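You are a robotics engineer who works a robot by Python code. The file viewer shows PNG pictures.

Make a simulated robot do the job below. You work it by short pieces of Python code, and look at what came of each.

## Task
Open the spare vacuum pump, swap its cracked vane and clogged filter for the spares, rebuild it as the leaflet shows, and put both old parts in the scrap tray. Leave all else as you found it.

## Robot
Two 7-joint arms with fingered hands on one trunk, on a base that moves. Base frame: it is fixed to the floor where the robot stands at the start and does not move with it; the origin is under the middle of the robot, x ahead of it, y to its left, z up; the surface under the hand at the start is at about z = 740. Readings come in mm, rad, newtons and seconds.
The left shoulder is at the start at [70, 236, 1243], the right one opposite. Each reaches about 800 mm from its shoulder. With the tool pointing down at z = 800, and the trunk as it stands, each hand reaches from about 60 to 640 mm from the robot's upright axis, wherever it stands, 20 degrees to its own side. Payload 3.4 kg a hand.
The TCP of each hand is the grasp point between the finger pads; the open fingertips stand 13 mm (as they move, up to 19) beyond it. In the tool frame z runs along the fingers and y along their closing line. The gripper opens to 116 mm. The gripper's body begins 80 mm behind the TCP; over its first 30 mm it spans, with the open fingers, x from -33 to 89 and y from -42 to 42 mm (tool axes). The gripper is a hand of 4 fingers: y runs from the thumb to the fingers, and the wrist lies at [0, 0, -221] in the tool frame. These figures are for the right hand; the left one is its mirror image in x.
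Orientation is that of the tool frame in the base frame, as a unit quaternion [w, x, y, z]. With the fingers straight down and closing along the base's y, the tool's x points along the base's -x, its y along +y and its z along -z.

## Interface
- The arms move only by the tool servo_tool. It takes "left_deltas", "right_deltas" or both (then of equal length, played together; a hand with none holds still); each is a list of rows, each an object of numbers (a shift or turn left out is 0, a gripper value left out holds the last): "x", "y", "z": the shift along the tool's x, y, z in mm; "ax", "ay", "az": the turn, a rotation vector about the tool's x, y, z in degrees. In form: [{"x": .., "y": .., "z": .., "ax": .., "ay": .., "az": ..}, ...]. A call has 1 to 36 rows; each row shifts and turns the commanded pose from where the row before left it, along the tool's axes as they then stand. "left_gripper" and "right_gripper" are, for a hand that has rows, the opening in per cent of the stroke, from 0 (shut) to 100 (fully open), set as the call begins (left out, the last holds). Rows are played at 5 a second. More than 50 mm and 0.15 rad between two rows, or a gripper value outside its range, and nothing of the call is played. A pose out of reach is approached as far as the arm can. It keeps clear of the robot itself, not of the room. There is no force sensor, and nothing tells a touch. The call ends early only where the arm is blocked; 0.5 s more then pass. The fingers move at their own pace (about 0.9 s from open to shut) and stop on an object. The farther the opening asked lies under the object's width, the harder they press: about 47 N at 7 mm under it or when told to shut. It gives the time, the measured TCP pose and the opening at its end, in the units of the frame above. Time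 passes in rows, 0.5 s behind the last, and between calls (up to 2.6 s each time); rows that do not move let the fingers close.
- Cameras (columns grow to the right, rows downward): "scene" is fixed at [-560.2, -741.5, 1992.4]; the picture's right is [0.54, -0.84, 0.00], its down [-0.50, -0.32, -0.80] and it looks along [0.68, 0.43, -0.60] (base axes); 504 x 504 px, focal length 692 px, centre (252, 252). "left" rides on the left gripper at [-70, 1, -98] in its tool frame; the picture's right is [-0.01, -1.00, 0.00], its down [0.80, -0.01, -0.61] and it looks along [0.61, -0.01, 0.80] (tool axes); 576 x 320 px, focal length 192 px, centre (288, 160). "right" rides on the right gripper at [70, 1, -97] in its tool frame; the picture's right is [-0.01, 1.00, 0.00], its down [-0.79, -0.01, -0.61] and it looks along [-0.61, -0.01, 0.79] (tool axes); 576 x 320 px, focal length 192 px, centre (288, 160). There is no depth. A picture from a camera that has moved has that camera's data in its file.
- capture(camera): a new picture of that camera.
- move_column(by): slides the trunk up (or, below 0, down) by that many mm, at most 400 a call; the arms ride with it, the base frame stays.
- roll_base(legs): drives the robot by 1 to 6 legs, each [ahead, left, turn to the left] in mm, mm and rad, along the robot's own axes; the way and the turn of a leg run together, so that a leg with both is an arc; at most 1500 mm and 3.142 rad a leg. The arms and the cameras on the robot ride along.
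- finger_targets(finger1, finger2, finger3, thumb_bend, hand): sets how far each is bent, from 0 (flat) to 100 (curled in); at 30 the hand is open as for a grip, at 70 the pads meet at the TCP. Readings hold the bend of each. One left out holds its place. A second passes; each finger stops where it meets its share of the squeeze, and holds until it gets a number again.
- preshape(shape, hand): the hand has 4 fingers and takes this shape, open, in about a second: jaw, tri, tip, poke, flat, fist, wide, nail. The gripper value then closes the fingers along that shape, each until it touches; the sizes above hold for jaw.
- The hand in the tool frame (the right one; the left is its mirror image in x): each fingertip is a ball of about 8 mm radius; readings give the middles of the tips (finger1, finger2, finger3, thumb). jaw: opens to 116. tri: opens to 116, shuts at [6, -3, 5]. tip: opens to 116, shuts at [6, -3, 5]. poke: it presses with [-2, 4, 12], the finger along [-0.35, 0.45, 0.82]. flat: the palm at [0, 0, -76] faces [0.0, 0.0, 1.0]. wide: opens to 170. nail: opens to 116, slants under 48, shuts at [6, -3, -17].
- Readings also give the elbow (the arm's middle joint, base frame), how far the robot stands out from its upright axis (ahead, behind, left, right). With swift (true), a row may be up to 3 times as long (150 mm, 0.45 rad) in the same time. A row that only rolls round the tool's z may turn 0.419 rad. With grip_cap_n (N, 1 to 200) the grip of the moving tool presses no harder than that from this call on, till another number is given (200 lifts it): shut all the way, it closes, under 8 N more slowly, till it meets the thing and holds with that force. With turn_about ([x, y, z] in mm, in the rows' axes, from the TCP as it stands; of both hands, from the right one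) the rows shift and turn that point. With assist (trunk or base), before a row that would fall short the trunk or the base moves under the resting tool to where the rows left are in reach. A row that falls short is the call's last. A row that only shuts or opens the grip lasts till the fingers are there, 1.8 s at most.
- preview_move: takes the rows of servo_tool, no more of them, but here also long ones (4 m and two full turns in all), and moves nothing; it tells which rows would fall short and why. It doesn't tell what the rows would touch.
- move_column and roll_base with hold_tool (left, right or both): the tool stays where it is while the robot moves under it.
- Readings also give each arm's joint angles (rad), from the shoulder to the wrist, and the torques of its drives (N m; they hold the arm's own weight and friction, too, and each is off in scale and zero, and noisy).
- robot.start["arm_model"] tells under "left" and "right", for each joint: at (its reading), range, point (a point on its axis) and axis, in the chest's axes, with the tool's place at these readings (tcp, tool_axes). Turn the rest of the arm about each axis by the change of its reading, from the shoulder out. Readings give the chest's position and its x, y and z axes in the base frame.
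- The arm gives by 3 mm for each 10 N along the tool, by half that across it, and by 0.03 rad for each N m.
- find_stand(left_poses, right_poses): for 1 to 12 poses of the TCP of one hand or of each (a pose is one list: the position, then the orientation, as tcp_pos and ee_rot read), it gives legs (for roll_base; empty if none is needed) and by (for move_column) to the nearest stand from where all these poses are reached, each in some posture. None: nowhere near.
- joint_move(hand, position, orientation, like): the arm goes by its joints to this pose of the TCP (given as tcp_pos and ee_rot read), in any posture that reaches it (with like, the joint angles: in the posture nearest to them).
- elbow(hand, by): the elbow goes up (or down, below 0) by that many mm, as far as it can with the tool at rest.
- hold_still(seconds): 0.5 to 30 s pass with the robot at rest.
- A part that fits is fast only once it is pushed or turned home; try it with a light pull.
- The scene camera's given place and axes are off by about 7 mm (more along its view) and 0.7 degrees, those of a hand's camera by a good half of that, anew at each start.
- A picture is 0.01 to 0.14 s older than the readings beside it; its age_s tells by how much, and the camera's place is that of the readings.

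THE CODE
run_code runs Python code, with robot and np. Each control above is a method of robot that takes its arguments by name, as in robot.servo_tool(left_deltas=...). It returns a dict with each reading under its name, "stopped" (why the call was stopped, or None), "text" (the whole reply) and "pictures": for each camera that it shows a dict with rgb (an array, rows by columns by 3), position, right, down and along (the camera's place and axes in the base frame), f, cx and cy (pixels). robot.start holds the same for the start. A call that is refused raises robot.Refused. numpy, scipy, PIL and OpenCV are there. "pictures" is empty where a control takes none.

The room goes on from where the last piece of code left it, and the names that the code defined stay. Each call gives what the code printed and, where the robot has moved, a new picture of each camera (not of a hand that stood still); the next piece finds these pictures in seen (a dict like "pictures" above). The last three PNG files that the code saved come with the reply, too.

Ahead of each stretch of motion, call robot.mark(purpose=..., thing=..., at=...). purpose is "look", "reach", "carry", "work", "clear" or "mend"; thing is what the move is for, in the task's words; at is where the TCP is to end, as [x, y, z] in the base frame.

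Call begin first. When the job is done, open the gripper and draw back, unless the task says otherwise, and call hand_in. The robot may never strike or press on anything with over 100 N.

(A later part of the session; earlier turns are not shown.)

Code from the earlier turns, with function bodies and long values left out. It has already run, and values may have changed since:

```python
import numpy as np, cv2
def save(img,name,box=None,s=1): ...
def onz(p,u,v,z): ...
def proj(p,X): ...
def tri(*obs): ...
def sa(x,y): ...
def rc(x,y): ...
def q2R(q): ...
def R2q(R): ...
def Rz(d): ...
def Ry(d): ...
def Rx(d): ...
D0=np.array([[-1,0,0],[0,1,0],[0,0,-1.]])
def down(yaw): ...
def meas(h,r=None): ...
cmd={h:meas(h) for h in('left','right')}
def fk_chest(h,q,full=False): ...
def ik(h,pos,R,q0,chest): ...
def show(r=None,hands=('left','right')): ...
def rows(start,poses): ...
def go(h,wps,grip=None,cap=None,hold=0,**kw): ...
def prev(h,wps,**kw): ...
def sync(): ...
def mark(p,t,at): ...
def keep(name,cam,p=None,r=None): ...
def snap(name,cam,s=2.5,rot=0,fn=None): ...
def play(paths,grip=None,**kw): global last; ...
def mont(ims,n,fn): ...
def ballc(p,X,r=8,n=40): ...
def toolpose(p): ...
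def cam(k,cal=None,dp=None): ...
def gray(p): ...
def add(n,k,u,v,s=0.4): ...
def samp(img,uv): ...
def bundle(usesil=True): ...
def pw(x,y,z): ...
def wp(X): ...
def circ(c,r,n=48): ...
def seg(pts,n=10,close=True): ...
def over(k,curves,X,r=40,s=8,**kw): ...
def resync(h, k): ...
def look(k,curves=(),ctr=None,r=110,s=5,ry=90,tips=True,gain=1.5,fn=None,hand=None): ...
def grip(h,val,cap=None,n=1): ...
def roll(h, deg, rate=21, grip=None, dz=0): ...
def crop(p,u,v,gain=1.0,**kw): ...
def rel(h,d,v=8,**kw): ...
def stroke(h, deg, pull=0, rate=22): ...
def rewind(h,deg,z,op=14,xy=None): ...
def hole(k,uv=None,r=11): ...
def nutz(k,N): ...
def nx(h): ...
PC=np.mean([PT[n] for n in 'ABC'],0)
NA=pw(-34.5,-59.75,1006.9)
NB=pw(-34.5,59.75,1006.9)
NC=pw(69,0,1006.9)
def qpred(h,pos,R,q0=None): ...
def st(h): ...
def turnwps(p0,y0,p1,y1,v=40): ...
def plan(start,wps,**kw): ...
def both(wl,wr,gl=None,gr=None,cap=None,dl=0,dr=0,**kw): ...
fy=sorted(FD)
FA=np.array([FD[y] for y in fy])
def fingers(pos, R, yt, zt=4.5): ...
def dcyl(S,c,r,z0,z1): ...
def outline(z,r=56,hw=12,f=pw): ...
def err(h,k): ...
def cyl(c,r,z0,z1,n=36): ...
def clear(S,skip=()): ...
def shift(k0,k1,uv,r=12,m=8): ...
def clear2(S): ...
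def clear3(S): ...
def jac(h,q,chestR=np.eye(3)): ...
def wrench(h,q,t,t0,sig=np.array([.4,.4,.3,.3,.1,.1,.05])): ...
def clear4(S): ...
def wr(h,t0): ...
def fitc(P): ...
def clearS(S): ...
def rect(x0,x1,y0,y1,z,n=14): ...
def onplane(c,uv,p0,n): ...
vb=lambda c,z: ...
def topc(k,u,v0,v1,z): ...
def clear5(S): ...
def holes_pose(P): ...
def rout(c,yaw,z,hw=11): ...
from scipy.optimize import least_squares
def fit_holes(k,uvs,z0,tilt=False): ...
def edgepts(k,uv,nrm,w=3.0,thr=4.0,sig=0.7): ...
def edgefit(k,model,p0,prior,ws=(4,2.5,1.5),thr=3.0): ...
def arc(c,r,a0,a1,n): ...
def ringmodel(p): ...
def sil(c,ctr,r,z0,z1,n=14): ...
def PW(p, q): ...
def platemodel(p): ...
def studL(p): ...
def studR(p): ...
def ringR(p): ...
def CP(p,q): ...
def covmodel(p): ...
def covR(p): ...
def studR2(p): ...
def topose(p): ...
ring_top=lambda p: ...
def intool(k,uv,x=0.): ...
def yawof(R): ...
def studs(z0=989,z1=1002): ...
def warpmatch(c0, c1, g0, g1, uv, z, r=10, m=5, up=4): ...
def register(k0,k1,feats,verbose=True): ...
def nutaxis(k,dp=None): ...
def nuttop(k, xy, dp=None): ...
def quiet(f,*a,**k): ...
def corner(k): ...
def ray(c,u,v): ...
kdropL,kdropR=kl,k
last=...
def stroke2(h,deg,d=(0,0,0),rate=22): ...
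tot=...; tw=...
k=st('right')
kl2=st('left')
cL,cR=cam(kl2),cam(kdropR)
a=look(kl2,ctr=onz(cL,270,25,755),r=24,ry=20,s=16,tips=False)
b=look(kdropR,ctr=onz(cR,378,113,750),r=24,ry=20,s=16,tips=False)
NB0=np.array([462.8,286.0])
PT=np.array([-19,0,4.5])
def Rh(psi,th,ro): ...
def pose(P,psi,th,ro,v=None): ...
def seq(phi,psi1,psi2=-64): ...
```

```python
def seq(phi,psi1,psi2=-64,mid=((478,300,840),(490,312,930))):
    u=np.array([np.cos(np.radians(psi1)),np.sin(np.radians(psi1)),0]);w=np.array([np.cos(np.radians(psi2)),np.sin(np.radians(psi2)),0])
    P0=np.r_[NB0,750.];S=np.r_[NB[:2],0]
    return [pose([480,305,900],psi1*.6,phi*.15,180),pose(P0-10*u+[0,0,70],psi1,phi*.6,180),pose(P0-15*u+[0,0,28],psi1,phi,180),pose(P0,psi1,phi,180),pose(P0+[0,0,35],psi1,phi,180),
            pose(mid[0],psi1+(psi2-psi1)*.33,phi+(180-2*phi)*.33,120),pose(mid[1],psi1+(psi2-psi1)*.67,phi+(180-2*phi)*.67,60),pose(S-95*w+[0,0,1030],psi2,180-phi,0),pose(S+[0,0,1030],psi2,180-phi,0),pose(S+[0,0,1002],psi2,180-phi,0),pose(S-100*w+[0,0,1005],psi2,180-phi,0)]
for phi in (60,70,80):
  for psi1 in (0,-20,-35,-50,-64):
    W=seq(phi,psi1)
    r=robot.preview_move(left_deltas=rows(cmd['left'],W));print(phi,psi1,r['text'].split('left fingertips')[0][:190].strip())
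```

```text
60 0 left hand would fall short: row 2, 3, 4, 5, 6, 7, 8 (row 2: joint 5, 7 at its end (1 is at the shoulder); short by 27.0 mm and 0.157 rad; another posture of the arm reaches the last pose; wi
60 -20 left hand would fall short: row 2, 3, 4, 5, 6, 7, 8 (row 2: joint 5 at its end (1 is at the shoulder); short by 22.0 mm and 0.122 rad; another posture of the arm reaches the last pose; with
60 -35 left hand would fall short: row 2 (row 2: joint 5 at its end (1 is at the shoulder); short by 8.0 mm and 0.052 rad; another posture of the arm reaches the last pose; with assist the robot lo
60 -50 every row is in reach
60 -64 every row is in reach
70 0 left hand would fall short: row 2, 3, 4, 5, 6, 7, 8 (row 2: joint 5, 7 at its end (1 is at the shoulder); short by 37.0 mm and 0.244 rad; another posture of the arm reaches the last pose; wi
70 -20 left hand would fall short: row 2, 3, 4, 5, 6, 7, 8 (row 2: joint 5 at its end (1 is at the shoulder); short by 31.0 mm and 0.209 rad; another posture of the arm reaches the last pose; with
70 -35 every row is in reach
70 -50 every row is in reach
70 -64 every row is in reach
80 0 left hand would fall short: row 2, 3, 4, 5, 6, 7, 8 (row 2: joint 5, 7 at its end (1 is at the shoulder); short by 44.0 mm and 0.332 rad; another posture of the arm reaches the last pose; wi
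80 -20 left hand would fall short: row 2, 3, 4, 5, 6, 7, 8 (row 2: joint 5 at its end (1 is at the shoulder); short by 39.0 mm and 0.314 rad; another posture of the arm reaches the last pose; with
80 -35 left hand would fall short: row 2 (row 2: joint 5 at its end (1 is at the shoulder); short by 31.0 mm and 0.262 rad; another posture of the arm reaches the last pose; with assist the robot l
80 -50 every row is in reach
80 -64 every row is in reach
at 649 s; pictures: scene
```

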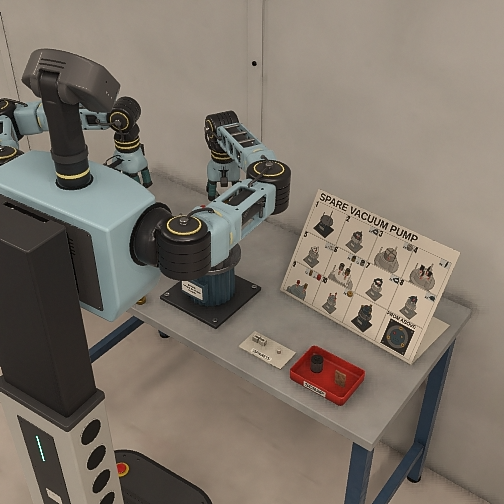

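```python
p,R=cmd['right']
mark('clear','thumb nut',[p[0],p[1],1040])
P=[(p,R)]*3+plan((p,R),[(p+[0,0,14],R,8),(np.array([p[0],p[1]+2,1040]),R,18)],vend=12,v0=6)
play({'right':P},{'right':20})
k=st('right')
PHI,PSI=70,-48
u=np.array([np.cos(np.radians(PSI)),np.sin(np.radians(PSI)),0]);P0=np.r_[NB0,749.5]
WL=[pose([480,305,900],PSI*.6,PHI*.15,180,40),pose(P0-10*u+[0,0,75],PSI,PHI*.6,180,30),pose(P0-12*u+[0,0,26],PSI,PHI,180,20)]
WR=[(np.array([660,160,1042.]),down(100),30),(np.array([660,185,1040.]),down(170),30)]
pl=plan(cmd['left'],WL);print(len(pl),len(plan(cmd['right'],WR)))
prev('left',WL);prev('right',WR)
def body(pos,R,yt):
    S=[fingers(pos,R,yt)]
    for x in(-18,0,18):
        for y in(-27,0,27):
            for z in(-95,-110): S.append([np.r_[pos+R@[x,y,z],15]])
    for z in(-140,-170,-200,-221): S.append([np.r_[pos+R@[0,0,z],45]])
    for x in(-45,-60,-75):
        for y in(-10,10):
            for z in(-94,-108): S.append([np.r_[pos+R@[x,y,z],14]])
    return np.vstack(S)
def dtable(S):
    dx=-((S[:,0]-431)*0.998-(S[:,1]-286)*0.069);dz=S[:,2]-741
    return (np.where((dx<0)&(dz<0),np.maximum(dx,dz),np.hypot(np.maximum(dx,0),np.maximum(dz,0)))-S[:,3]).min()
def dpump(S): return min(dcyl(S,PC,62,890,989),dcyl(S,PC,104,865,892),dcyl(S,PC,95,741,865),dcyl(S,PC,150,741,753),*[dcyl(S,np.array(N),15,890,989) for N in(NA,NB,NC)],dcyl(S,pw(16.4,30,0),10,989,1007))
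print([(round(dtable(body(x,R,65))),round(dpump(body(x,R,65)))) for x,R in pl+[pose(P0,PSI,PHI,180)]])
```

```text
R300 tcp [ 658.03  137.91 1038.53] err [-1.87 -0.89 -1.47] tau [13.64  0.38  6.19 -0.62 -0.1  -0.05 -0.16] w 24.0 tips [[19.3, 20.2, 4.9], [-18.9, 20.0, 5.4], [-19.4, -19.8, 5.3], [19.0, -20.2, 4.9]]
18 24
every row is in reach
left fingertips at the last pose, as now bent (base frame): [[449.0, 295.0, 776.0], [459.0, 287.0, 812.0], [465.0, 293.0, 812.0], [454.0, 300.0, 776.0]]
every row is in reach
right fingertips at the last pose, as now bent (base frame): [[674.0, 161.0, 1034.0], [637.0, 168.0, 1032.0], [644.0, 207.0, 1032.0], [681.0, 201.0, 1032.0]]
[(276, 45), (246, 35), (209, 42), (172, 40), (147, 33), (133, 38), (120, 45), (107, 53), (95, 60), (83, 69), (74, 76), (67, 80), (59, 76), (52, 72), (45, 68), (38, 65), (31, 62), (27, 61), (1, 44)]
at 652 s; pictures: scene, right
```

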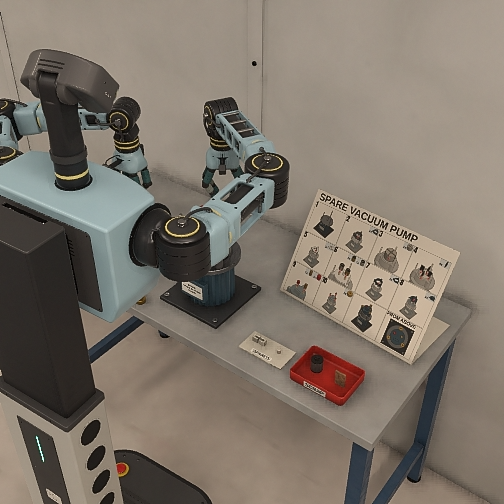

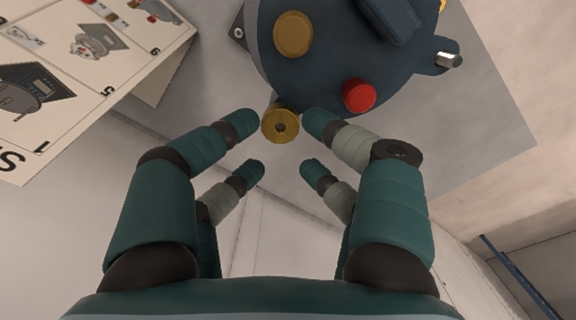

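```python
pl=plan(cmd['left'],WL,vend=4);pr=plan(cmd['right'],WR)
mark('mend','thumb nut',WL[-1][0])
play({'left':pl[:11],'right':pr[:12]},{'left':90})
ka=st('left');print(last['left_joint angles'])
play({'left':pl[11:],'right':pr[12:]})
kb=st('left');print(last['left_joint angles'],last['left_elbow'])
def nutup(c,z=741): return cyl(np.array(c),14.2,z,z+12)+cyl(np.array(c),8,z+12,z+18)
mont([look(k,curves=nutup(NB0),ctr=[*NB0,750],r=45,ry=35,s=10,tips=False) for k in (ka,kb)],2,'a.png')
```

```text
L301 tcp [460.71 288.97 837.87] err [-2.68  3.29 -0.79] tau [ 3.57  5.34  5.15  3.39 -0.24 -0.6   0.01] w 103.2 tips [[-19.0, 59.3, 4.5], [19.1, 60.5, 5.0], [18.9, -59.8, 5.8], [-19.4, -59.9, 4.2]]
[0.086, 1.3, -1.035, 2.262, -2.852, 0.412, 2.094]
L302 tcp [454.32 295.01 795.12] err [-1.97  1.78  0.23] tau [ 2.34  4.73  3.75  3.26  0.   -1.15 -0.03] w 103.2 tips [[-19.0, 59.3, 4.5], [19.1, 60.5, 5.0], [18.9, -59.8, 5.8], [-19.4, -59.9, 4.2]]
[-0.326, 1.044, -0.778, 1.808, -2.691, -0.382, 1.613] [163.5, 591.5, 1095.2]
at 658 s; pictures: scene, right, left, a.png
```

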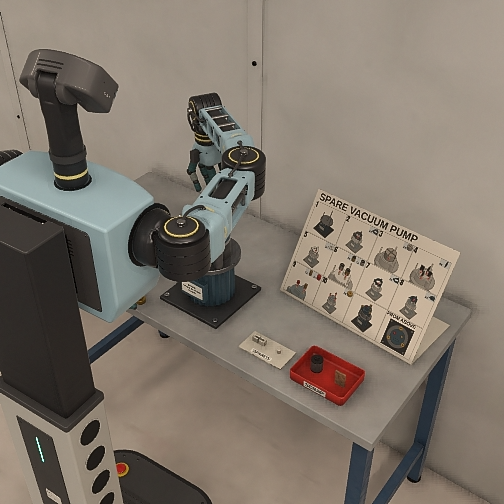

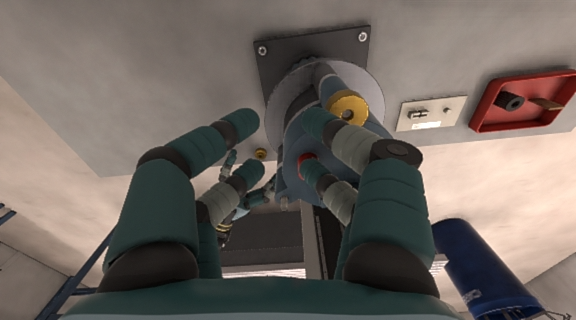

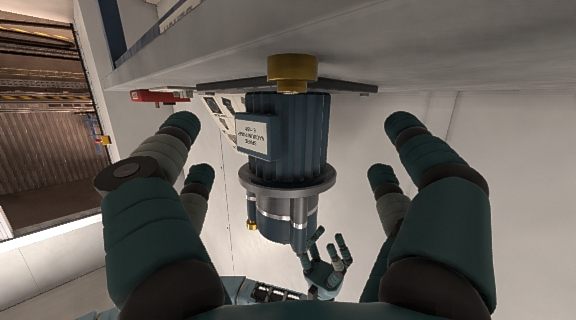

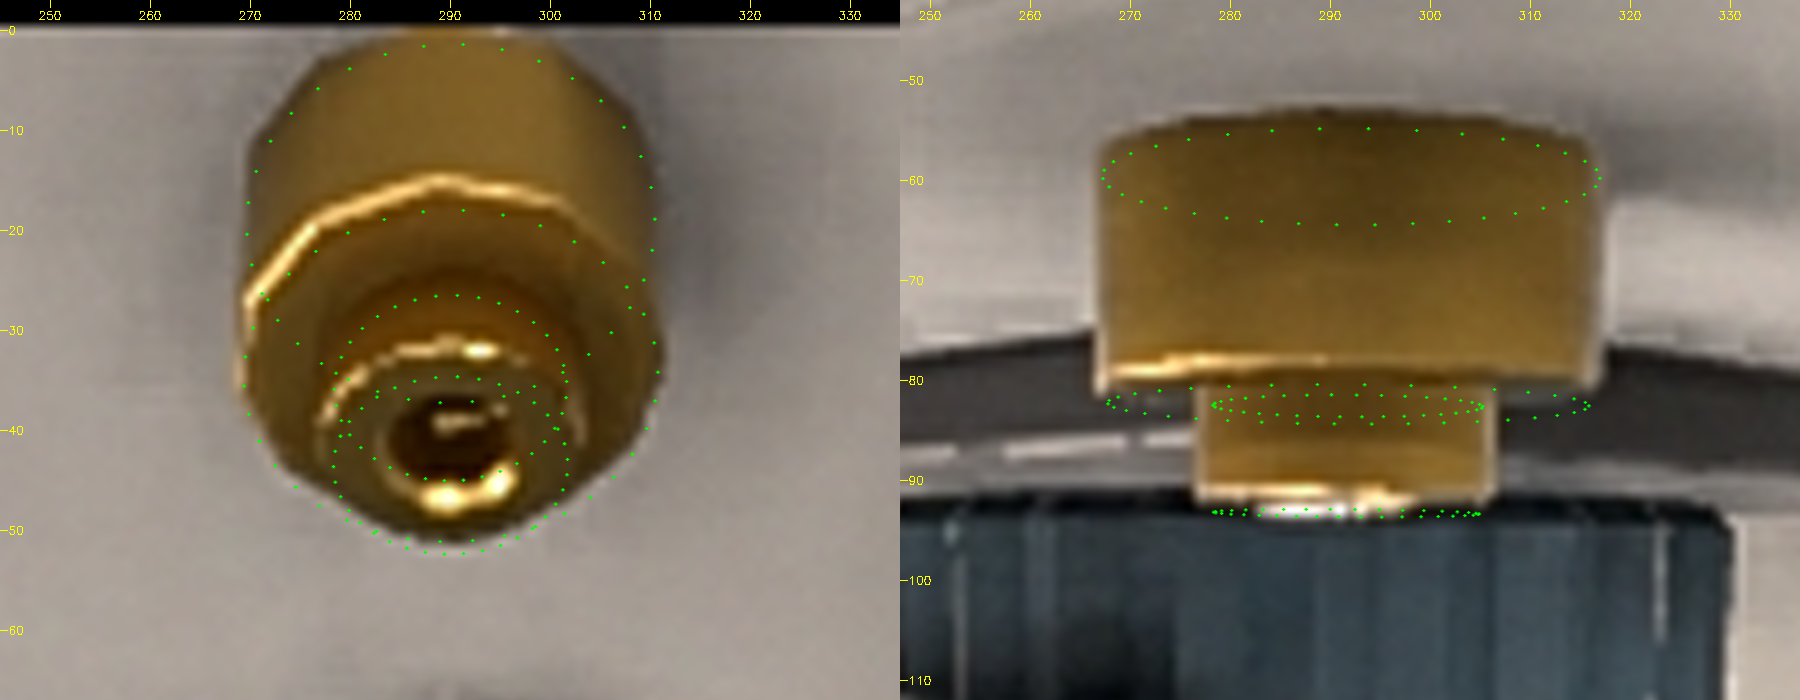

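```python
def gon(c,z,ph,r=14.4): 
    a=np.radians(ph+30*np.arange(13));V=np.c_[c[0]+r*np.cos(a),c[1]+r*np.sin(a),0*a+z]
    return np.vstack([V[i]+(V[i+1]-V[i])*t for i in range(12) for t in np.linspace(0,1,5,endpoint=False)])
ca,cb=cam(ka),cam(kb)
# side view: width and levels
for z in (740,741):
    C=onz(ca,290.2,40.8,z+18);print('centre',C.round(1))
    for uv in [(288.7,15),(276.7,19.5),(270,27),(301,17.3)]:
        P=onz(ca,*uv,z+11.6);d=P-C;print(round(np.degrees(np.arctan2(d[1],d[0]))%30,1),round(np.hypot(d[0],d[1]),1),end=' | ')
    print()
obs=[(ca,(290.2,40.8),18),(cb,(291.5,92.3),18)]
def f(x):
    r=[(proj(c,[x[0],x[1],x[2]+dz])-uv) for c,uv,dz in obs]
    q=proj(cb,circ([x[0],x[1],x[2]+6],14.35,72));r.append([q[:,0].min()-266.7,q[:,0].max()-317.3])
    q=proj(cb,circ([x[0],x[1],x[2]+.3],14.2,72));r.append([q[:,1].min()-52.6])
    return np.concatenate(r)
s=least_squares(f,[*NB0,741]);print(s.x.round(2),s.fun.round(2))
Pn=s.x;t=cb['R'].T@(Pn+[0,0,8.6]-cb['tcp']);print('in tool',t.round(1),'tool z',cb['R'][:,2].round(3),'tool y',cb['R'][:,1].round(3),cmd['left'][1][:,1].round(3))
```

```text
centre [461.7 287.3 758. ]
17.2 13.2 | 23.3 13.2 | 24.2 14.1 | 13.0 13.3 | 
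centre [460.9 288.2 759. ]
17.3 13.0 | 23.5 13.1 | 24.5 13.9 | 12.8 13.1 | 
[461.3  287.62 740.31] [-0.17 -0.15  0.15 -0.34  0.06 -0.05  0.35]
in tool [-39.9  -0.4  25.4] tool z [ 0.62 -0.7  -0.34] tool y [-0.75 -0.67  0.  ] [-0.74 -0.67 -0.  ]
at 658 s; pictures: none, as the robot has not moved
```

```python
look(ka,curves=[gon(Pn,Pn[2]+11.7,18),gon(Pn,Pn[2]+.3,18)],ctr=[*Pn[:2],750],r=45,ry=35,s=10,tips=False,fn='b.png')
pin_true=cb['tcp']+cb['R']@PT;pin_cmd=cmd['left'][0]+cmd['left'][1]@PT
tgt=pin_cmd+(Pn+[0,0,10.3]-pin_true);print(pin_true.round(1),pin_cmd.round(1),tgt.round(1))
PSI=-53
W=[pose(tgt+[-1,1,9],PSI,PHI,180,8),pose(tgt,PSI,PHI,180,4)]
x,R=pose(Pn+[0,0,8.8],PSI,PHI,180);S=body(x,R,60);print('clear',dtable(S).round(1),dtable(S[-12:]).round(1),dpump(S).round(1))
prev('left',W)
mark('mend','thumb nut',W[-1][0])
go('left',W,vend=2,v0=5)
kc=st('left');print(last['left_joint angles'])
look(kc,curves=nutup(Pn,Pn[2]),ctr=[*Pn[:2],750],r=150,ry=50,s=6,tips=True,fn='a.png');
```

```text
[452.8 296.7 775.7] [454.8 294.9 775.5] [463.3 285.8 750.4]
clear 0.3 18.4 41.4
every row is in reach
left fingertips at the last pose, as now bent (base frame): [[414.0, 252.0, 751.0], [422.0, 241.0, 786.0], [518.0, 313.0, 786.0], [509.0, 324.0, 751.0]]
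L303 tcp [461.33 286.92 769.38] err [-3.35  2.91 -0.39] tau [ 3.72  4.47  3.71  2.49  0.07 -1.13  0.02] w 103.2 tips [[-19.0, 59.3, 4.5], [19.1, 60.5, 5.0], [18.9, -59.8, 5.8], [-19.4, -59.9, 4.2]]
[-0.012, 1.037, -1.115, 1.656, -2.651, -0.476, 1.632]
at 660 s; pictures: scene, left, b.png, a.png
```

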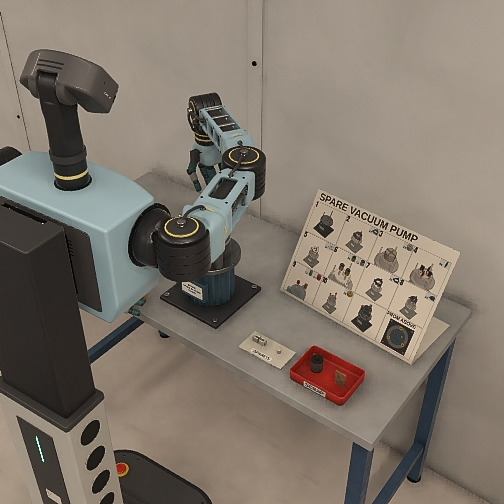

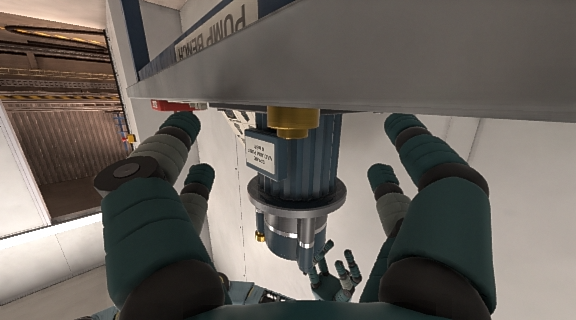

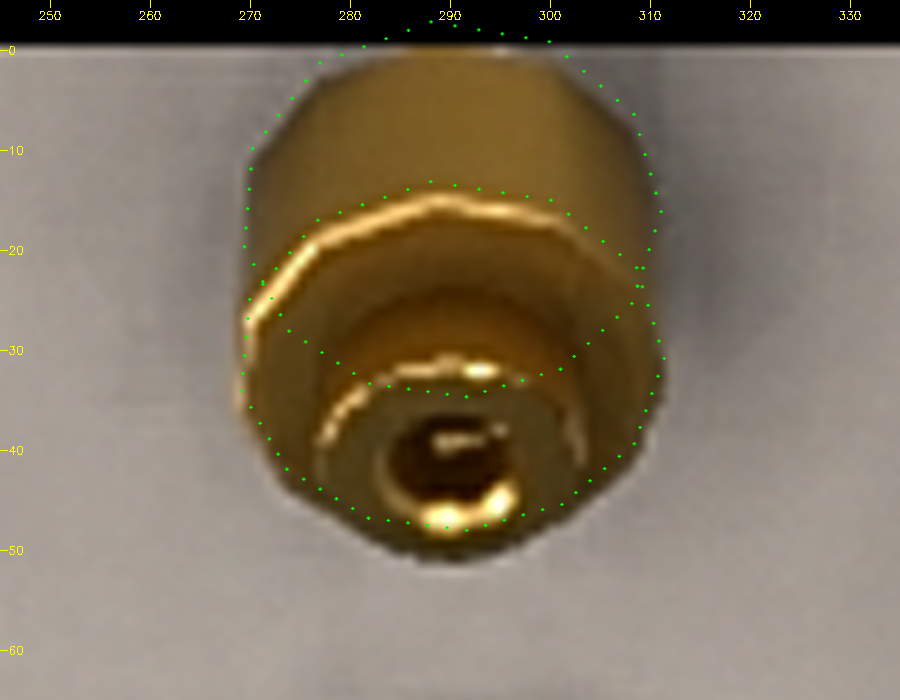

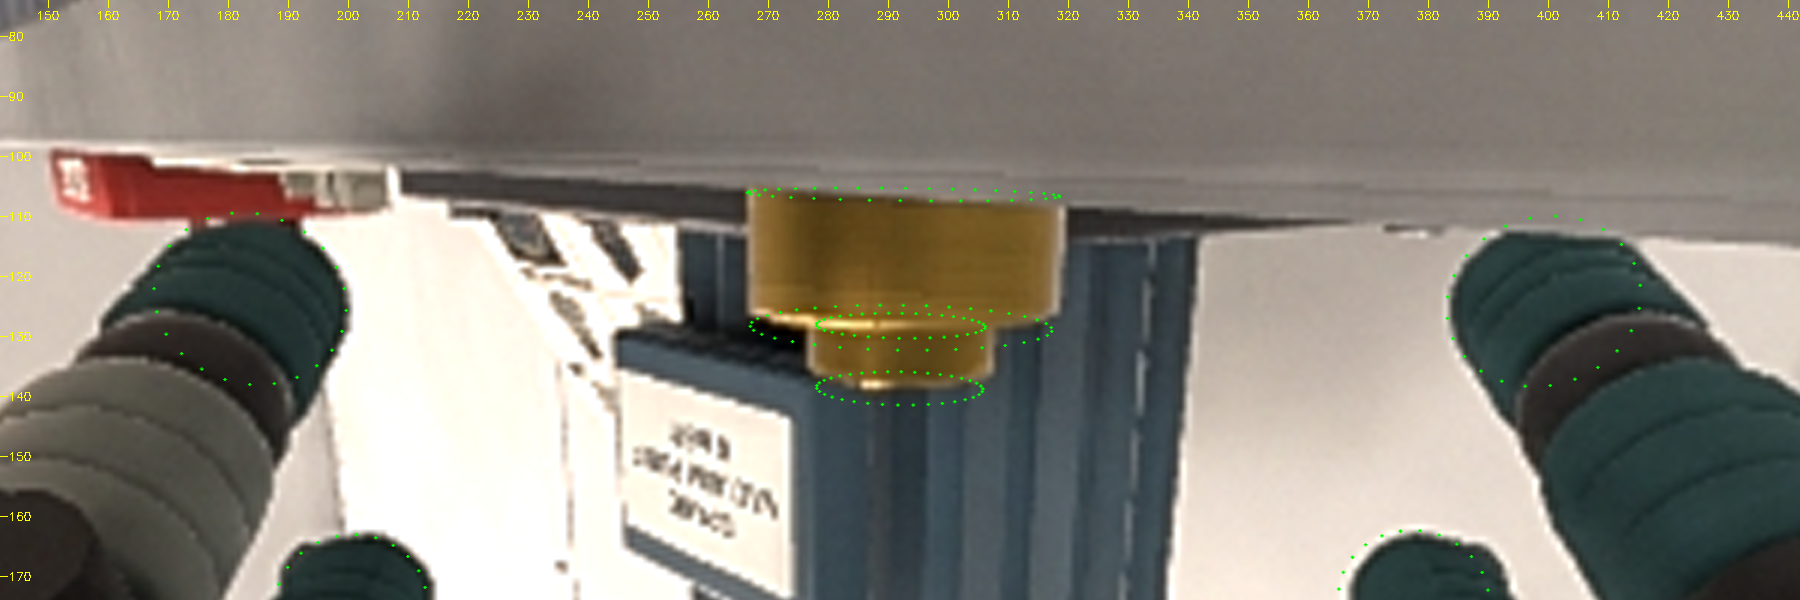

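```python
def subedge(k,a,b,n=200,ch=lambda im:im[...,0]-im[...,2]):
    g=np.float32(ch(cam(k)['rgb'].astype(float)));t=np.linspace(0,1,n);U=np.outer(1-t,a)+np.outer(t,b)
    v=cv2.remap(g,U[None,:,0].astype(np.float32),U[None,:,1].astype(np.float32),cv2.INTER_CUBIC)[0]
    return U,v
def mid(k,a,b,**kw):
    U,v=subedge(k,a,b,**kw);lo,hi=v[:25].mean(),v[-25:].mean();i=np.argmax((v-(lo+hi)/2)*np.sign(hi-lo)>0);return U[i]
lum=lambda im:im.sum(2)
for k,vv in [(kc,(116,120,123)),(kb,(62,66,70))]:
    print(k,[(mid(k,(262,v),(271,v))[0].round(2),mid(k,(323,v),(314,v))[0].round(2)) for v in vv])
for k in (kc,kb):
  for r in (14.4,14.7):
    q=proj(cam(k),gon(Pn,Pn[2]+7,18,r));print(k,r,q[:,0].min().round(2),q[:,0].max().round(2))
# size of the nut in pictures with a known distance
for k,z in [('L263',758.3),('R286',758.3),('R264',758.3)]:
    c=cam(k);uv=hole(k,{'L263':(288.3,139.7),'R286':(279.5,130.7),'R264':(284.4,130.4)}[k],r=9);C=onz(c,*uv,z)
    best=None
    for ph in range(0,30,6):
        p,res,n,E=edgefit(k,lambda x:[gon(x[:2],z,x[2],x[3])[np.r_[0:60]]],[*C[:2],ph,14.4],[2,2,30,2],ws=(2,1.5))
        if best is None or res<best[1]: best=(p.round(2),res,n)
    print(k,best)
```

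```text
L303 [(np.float64(266.84), np.float64(318.48)), (np.float64(266.97), np.float64(318.07)), (np.float64(267.02), np.float64(318.03))]
L302 [(np.float64(267.11), np.float64(316.4)), (np.float64(267.16), np.float64(316.26)), (np.float64(267.38), np.float64(316.17))]
L303 14.4 267.18 318.16
L303 14.7 266.63 318.71
L302 14.4 267.21 317.21
L302 14.7 266.7 317.75
L263 (array([492.64, 319.25,  18.1 ,  14.94]), np.float64(0.1560519195924322), np.int64(57))
R286 (array([ 598.94, -132.31,   22.36,   14.63]), np.float64(0.31381877931912266), np.int64(59))
R264 (array([606.55, -60.29,   5.97,  14.53]), np.float64(0.29071071758381595), np.int64(54))
at 660 s; pictures: none, as the robot has not moved
```

```python
u=np.array([np.cos(np.radians(PSI)),np.sin(np.radians(PSI)),0])
rel('left',2.0*u+0.5*np.array([0.8,0.6,0])+[0,0,-1.2],v=2,v0=2,vend=2,cap=30)
kd=st('left');tau_free=np.array(last['left_joint torques'])
last=robot.finger_targets(finger1=68,thumb_bend=68,hand='left')
ke=st('left');print(last['left_bend'],last['stopped'])
mont([look(k,ctr=[*Pn[:2],750],r=75,ry=50,s=6,tips=True) for k in (kd,ke)],2,'a.png')
```

```text
L304 tcp [462.81 285.   768.79] err [-3.48  2.28  0.22] tau [ 4.06  4.41  3.79  2.36  0.08 -1.24 -0.07] w 103.2 tips [[-19.0, 59.3, 4.5], [19.1, 60.5, 5.0], [18.9, -59.8, 5.8], [-19.4, -59.9, 4.2]]
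L305 tcp [462.7  284.89 768.94] err [-3.59  2.17  0.37] tau [ 3.96  4.95  3.66  2.86 -0.02 -1.2   0.06] w 25.2 tips [[-19.0, 27.0, 7.9], [19.1, 60.5, 5.0], [18.9, -59.8, 5.8], [-18.0, -11.9, 4.9]]
[56.0, 34.0, 34.0, 68.0] None
at 662 s; pictures: scene, left, a.png
```

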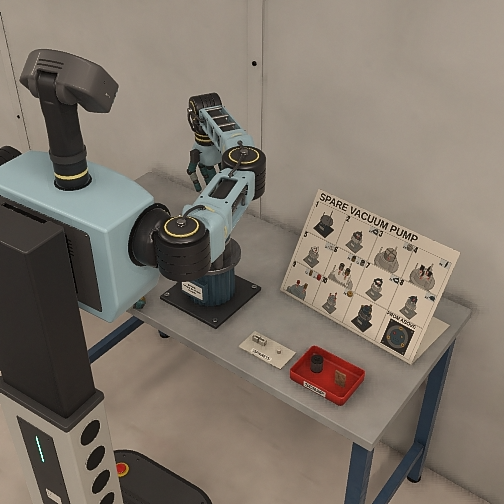

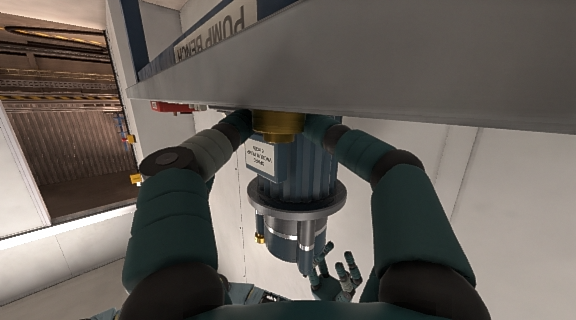

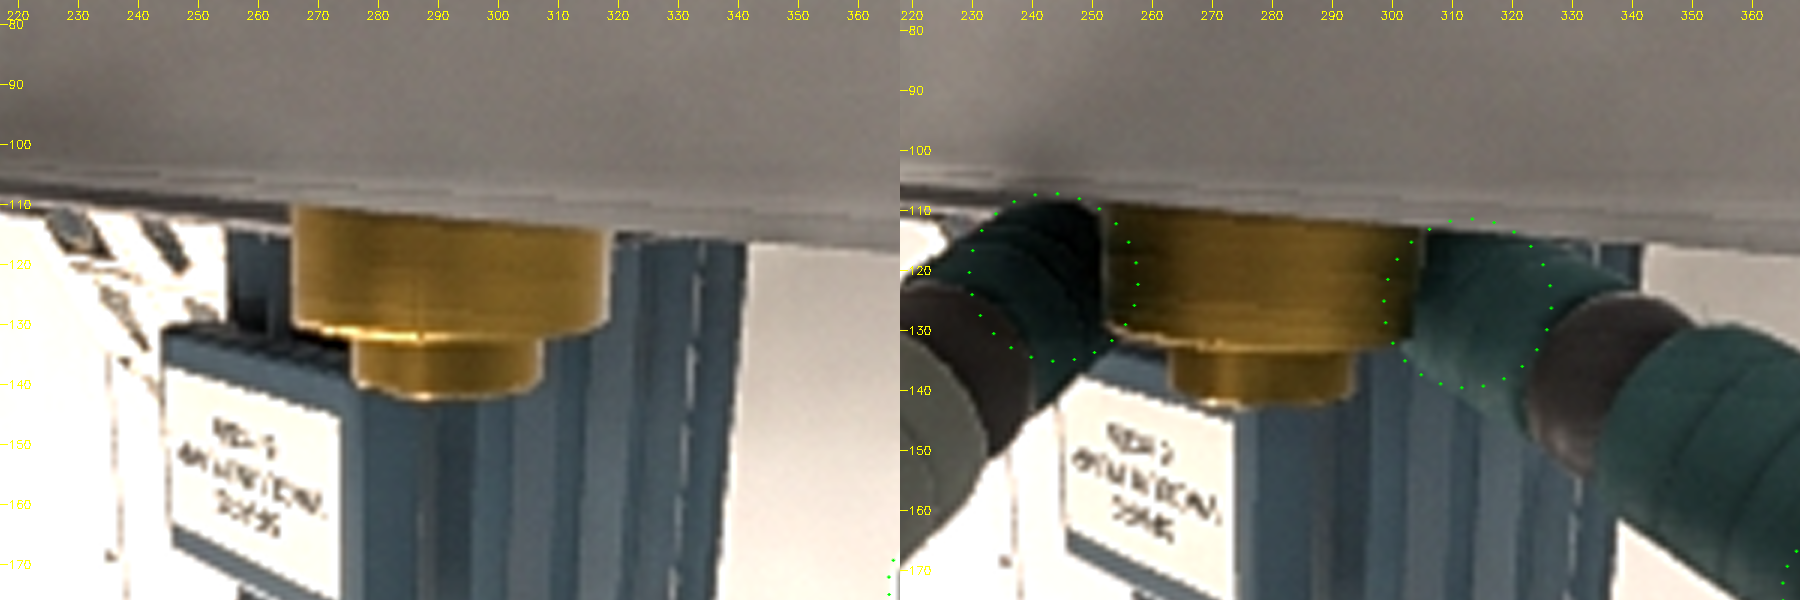

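```python
def fitside(k,ul,ur,vmid,zl):
    c=cam(k)
    def f(x):
        q=proj(c,gon(x[:2],zl,18,14.7));return [q[:,0].min()-ul,q[:,0].max()-ur]
    s=least_squares(f,Pn[:2]);return s.x,c['R'].T@(np.r_[s.x,zl]-c['tcp'])
print(fitside(kd,265.8,319.0,122,748),fitside(ke,252,305.3,122,748))
rel('left',[0,0,12],v=4,v0=3,vend=3)
kf=st('left');print(last['left_bend'],wr('left',tau_free))
mont([look(k,ctr=cam(k)['tcp']+cam(k)['R']@[-19,7,5],r=60,ry=45,s=8,tips=False,gain=2) for k in (ke,kf)],2,'a.png')
```

```text
(array([460.98, 287.71]), array([-20.66,  -0.3 ,   4.01])) (array([455.38, 282.74]), array([-20.65,   7.01,   4.61]))
L306 tcp [462.94 285.45 780.47] err [-3.35  2.73 -0.1 ] tau [ 4.31  5.42  4.14  3.15 -0.02 -1.41  0.05] w 24.6 tips [[-18.9, 31.2, 7.9], [19.1, 60.5, 5.0], [18.9, -59.8, 5.8], [-18.9, -8.6, 2.0]]
[54.0, 34.0, 34.0, 67.0] [ 1.1  -1.39 -2.74 -0.06 -0.18  0.08]
at 663 s; pictures: scene, left, a.png
```

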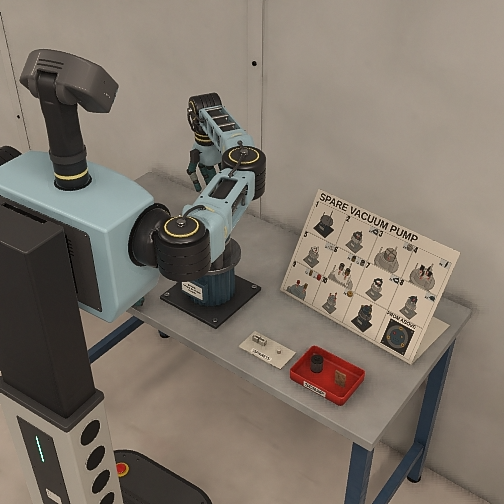

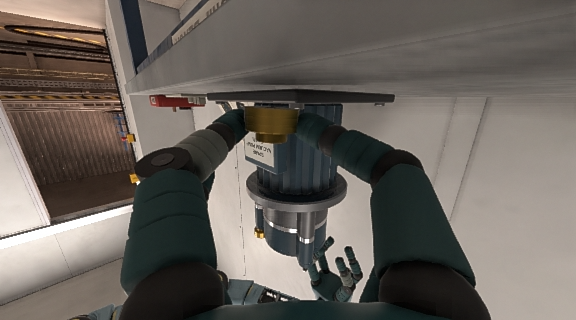

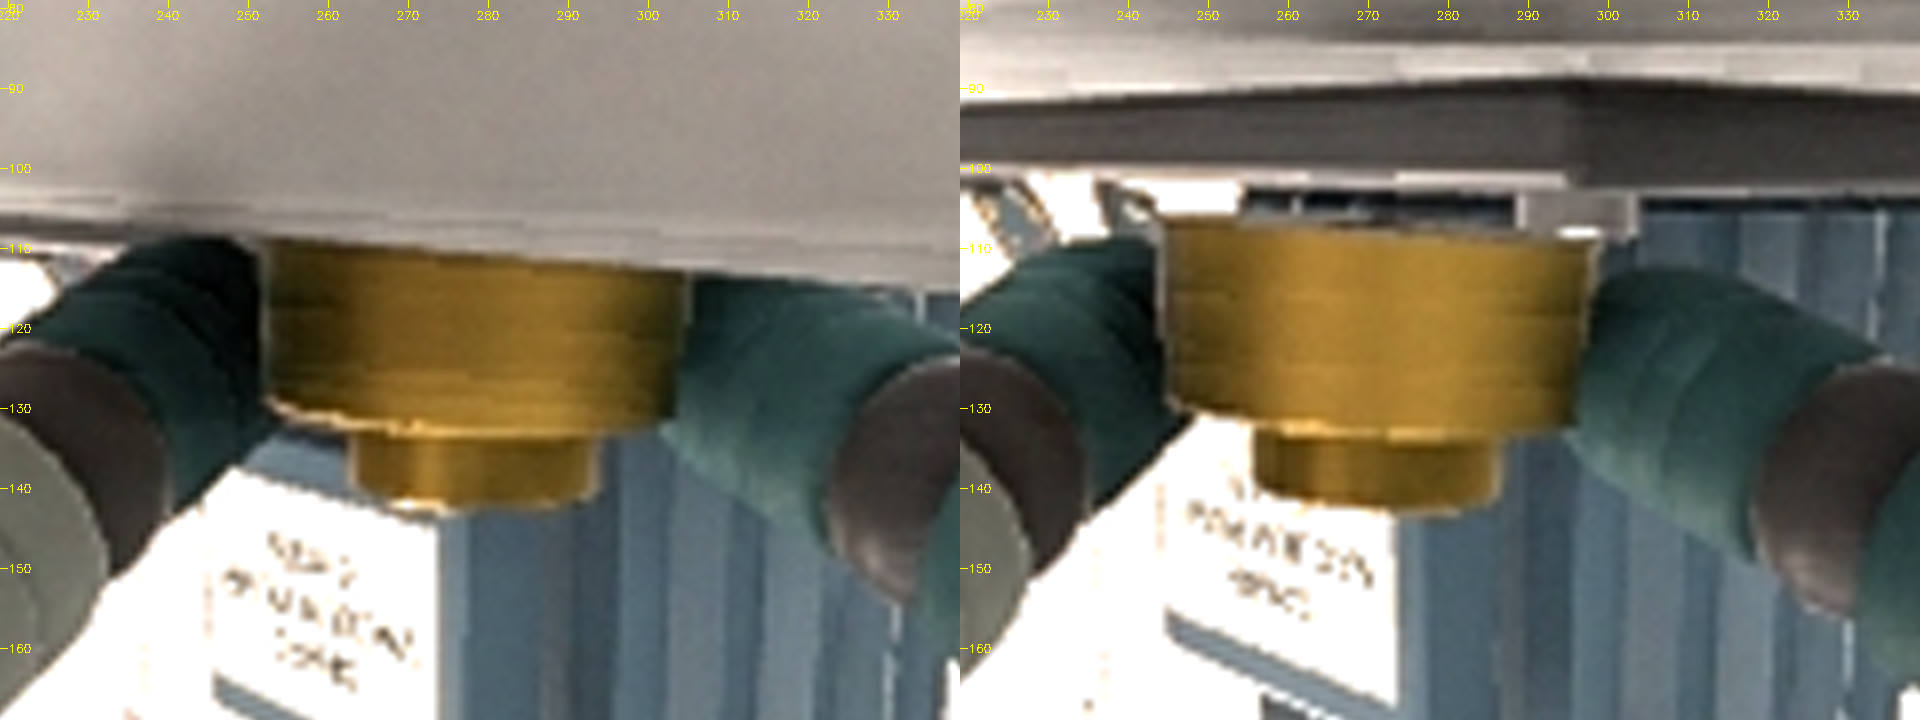

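```python
kg=st('left')
last=robot.finger_targets(thumb_bend=62,hand='left')
kh=st('left');print(last['left_bend'])
mont([look(k,ctr=cam(k)['tcp']+cam(k)['R']@[-19,5,5],r=60,ry=45,s=8,tips=False,gain=2) for k in (kg,kh)],2,'a.png')
```

```text
L307 tcp [462.94 285.45 780.47] err [-3.35  2.73 -0.1 ] tau [ 4.31  5.42  4.14  3.15 -0.02 -1.41  0.05] w 24.6 tips [[-18.9, 31.2, 7.9], [19.1, 60.5, 5.0], [18.9, -59.8, 5.8], [-18.9, -8.6, 2.0]]
L308 tcp [463.04 285.51 780.73] err [-3.24  2.79  0.16] tau [ 3.66  5.25  4.41  2.9  -0.05 -1.18  0.03] w 36.4 tips [[-18.9, 31.2, 7.9], [19.1, 60.5, 5.0], [18.9, -59.8, 5.8], [-19.1, -20.1, 3.6]]
[53.0, 34.0, 34.0, 61.0]
at 664 s; pictures: scene, left, a.png
```

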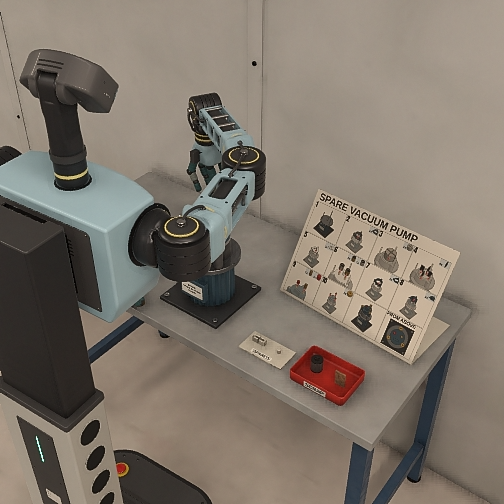

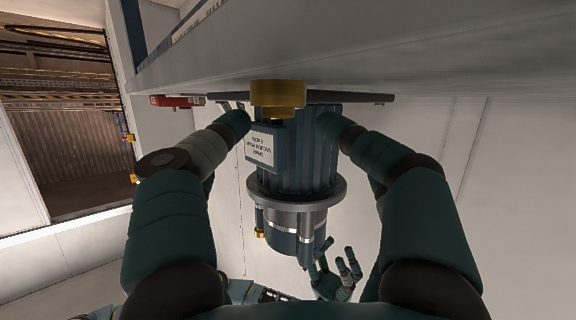

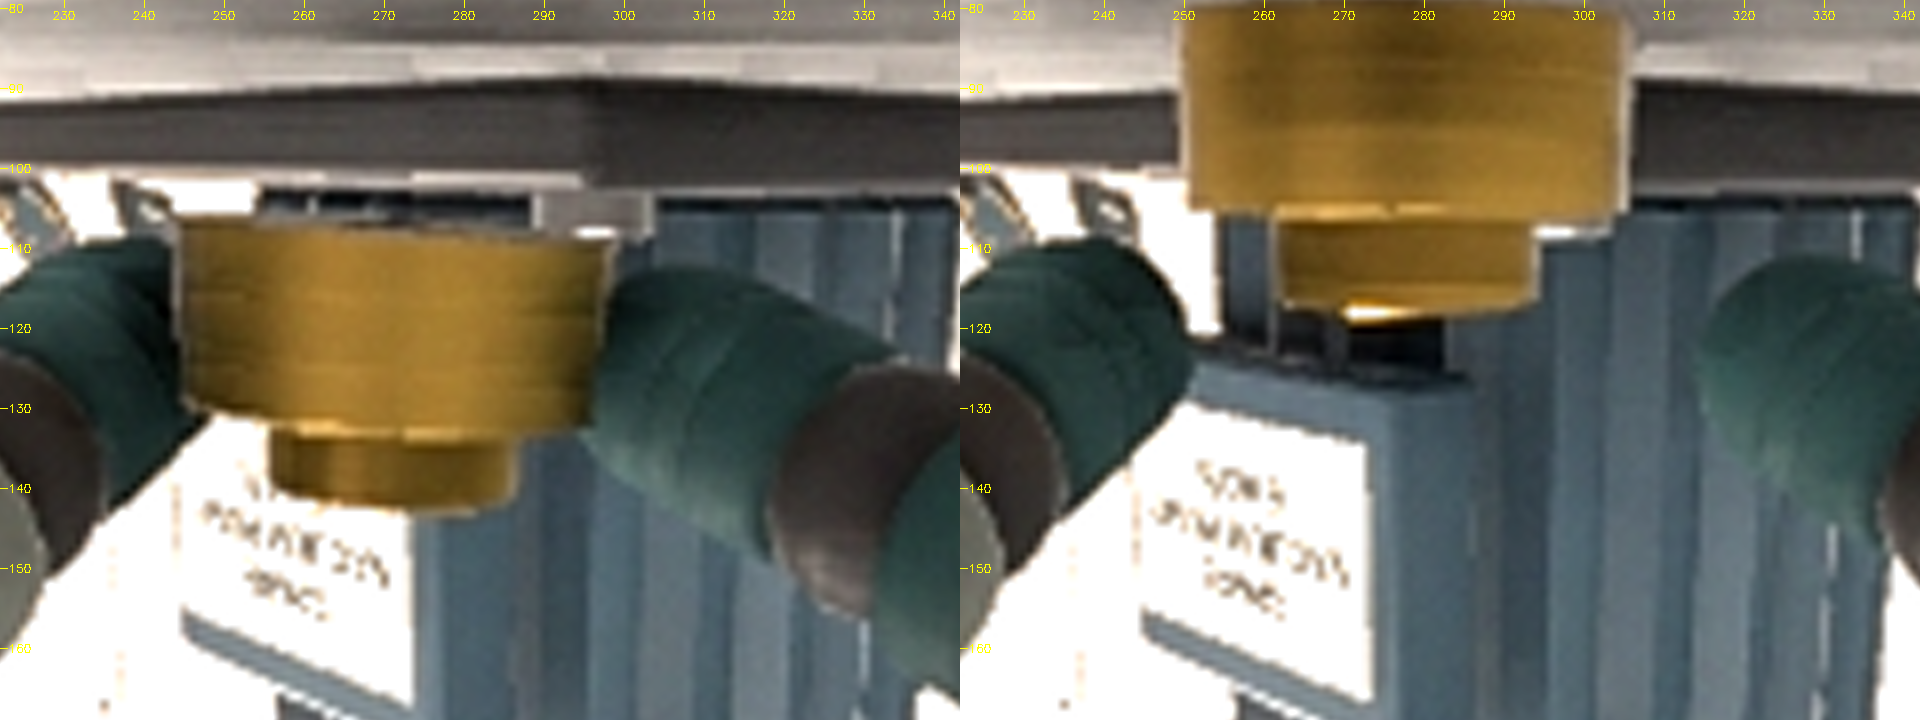

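```python
c=cam(kh)
def f(x):
    q=proj(c,gon(x[:2],747,18,14.7));q2=proj(c,circ([x[0],x[1],755.5],8.65,72));return [q[:,0].min()-249.3,q[:,0].max()-306.1,q2[:,0].min()-261.3,q2[:,0].max()-294.3]
s=least_squares(f,Pn[:2]);print(s.x.round(1),s.fun.round(2))
print('same fit before:',fitside(kd,265.8,319.0,122,748)[0].round(1), 'pinch then',(cam(kd)['tcp']+cam(kd)['R']@PT).round(1),'now',(c['tcp']+c['R']@PT).round(1))
look(kh,curves=[gon(s.x,740.5,18,14.7),gon(s.x,752.3,18,14.7),circ([*s.x,758.3],8.65)],ctr=[*s.x,750],r=60,ry=45,s=8,tips=False,gain=2,fn='a.png');
Pn2=s.x
```

```text
[453.8 285.4] [-0.08  0.08  0.15 -0.14]
same fit before: [461.  287.7] pinch then [461.4 286.7 749.4] now [461.6 287.2 761.3]
at 664 s; pictures: a.png
```

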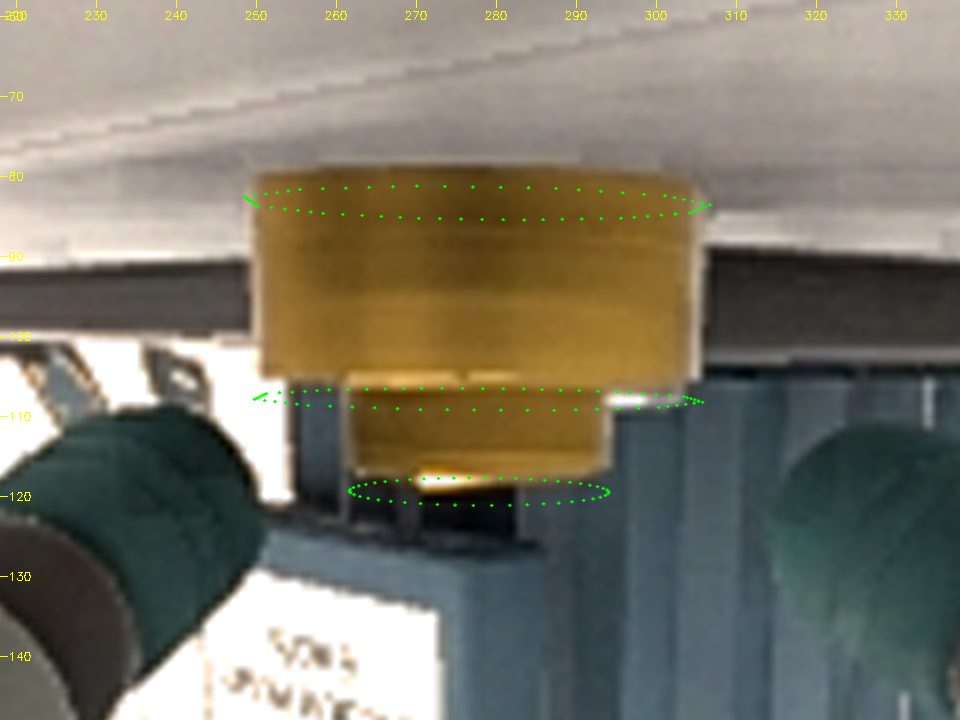

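```python
p,R=cmd['left'];d=np.array([-7.65,-2.05,-11.7])
mark('mend','thumb nut',p+d)
P=[(p,R)]+plan((p,R),[(p+[d[0],d[1],-5],R,4),(p+d,R,3)],v0=3,vend=2)
play({'left':P},{'left':90},grip_cap_n=30)
ki=st('left')
look(ki,ctr=cam(ki)['tcp']+cam(ki)['R']@PT,r=130,ry=45,s=7,tips=True,gain=1.5,fn='a.png');
```

```text
L309 tcp [456.67 281.38 769.65] err [-1.97  0.71  0.78] tau [ 3.77  4.41  3.6   2.28 -0.06 -1.14 -0.03] w 104.8 tips [[-18.3, 59.4, 4.8], [19.1, 60.5, 5.0], [18.9, -59.8, 5.8], [-19.1, -59.3, 5.4]]
at 666 s; pictures: scene, left, a.png
```

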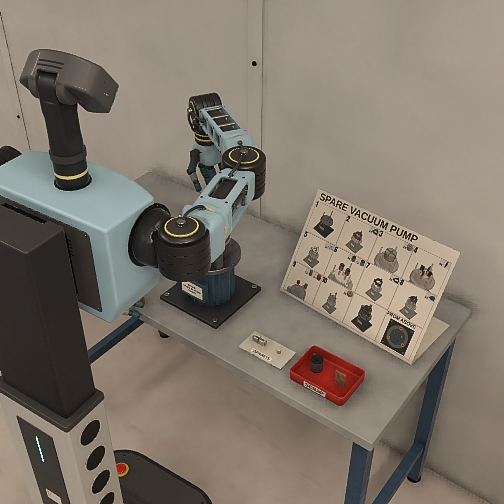

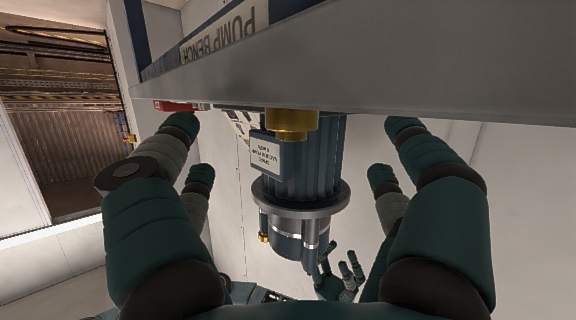

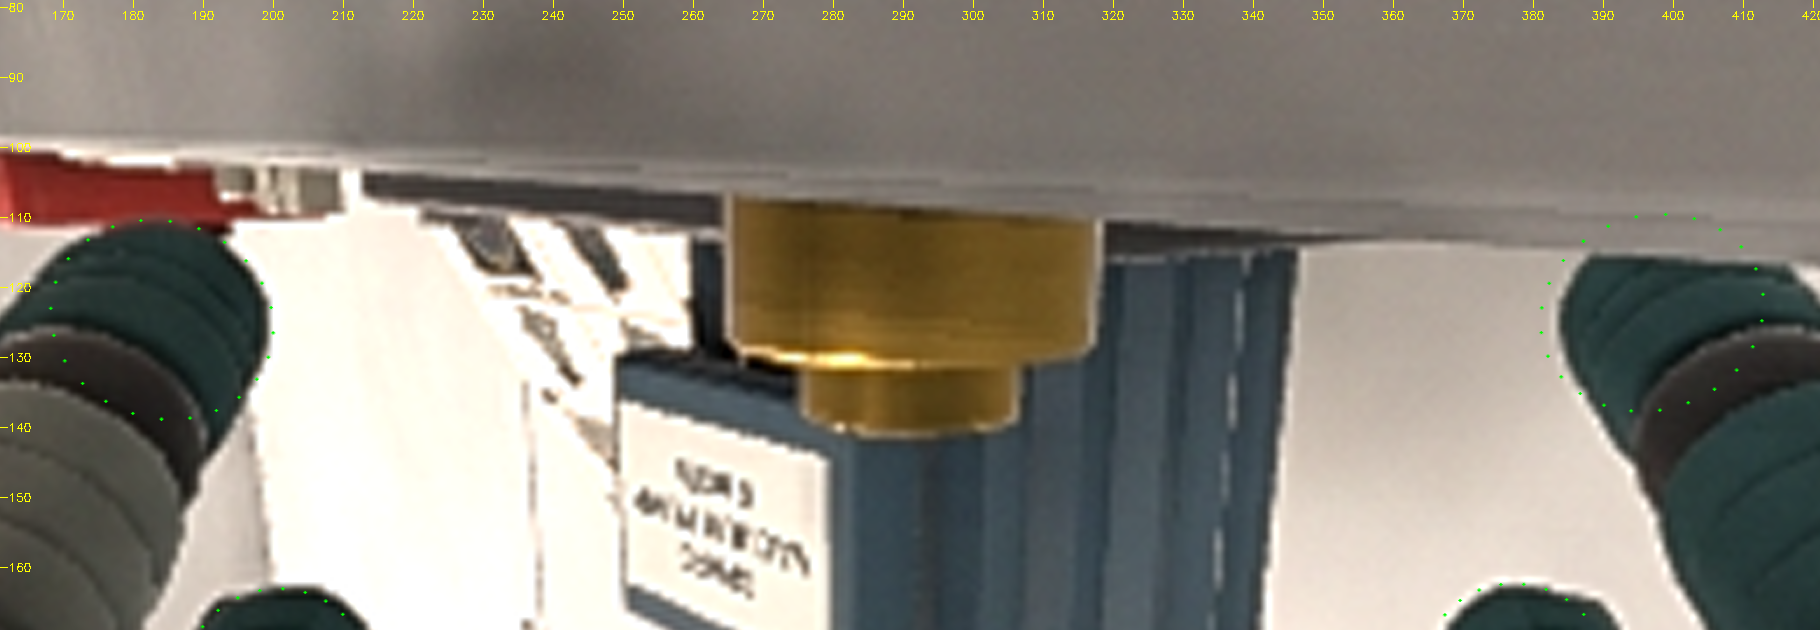

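```python
last=robot.finger_targets(finger1=63.2,thumb_bend=63.2,hand='left')
kj=st('left');print(last['left_bend'])
rel('left',[0,0,12],v=4,v0=3,vend=3)
kk=st('left');print(last['left_bend'])
mont([look(k,ctr=cam(k)['tcp']+cam(k)['R']@[-19,0,5],r=60,ry=45,s=8,tips=False,gain=2) for k in (kj,kk)],2,'a.png')
```

```text
L310 tcp [456.45 281.55 769.43] err [-2.19  0.88  0.56] tau [ 3.85  4.61  3.82  2.9  -0.02 -1.37  0.02] w 26.4 tips [[-18.9, 20.6, 5.1], [19.1, 60.5, 5.0], [18.9, -59.8, 5.8], [-17.8, -21.7, 4.6]]
[61.0, 34.0, 34.0, 62.0]
L311 tcp [456.15 282.85 781.3 ] err [-2.49  2.19  0.43] tau [ 4.27  5.4   3.88  2.94 -0.1  -1.48  0.  ] w 25.3 tips [[-18.5, 21.8, 4.6], [19.1, 60.5, 5.0], [18.9, -59.8, 5.8], [-18.2, -18.8, 4.5]]
[60.0, 34.0, 34.0, 63.0]
at 668 s; pictures: scene, left, a.png
```

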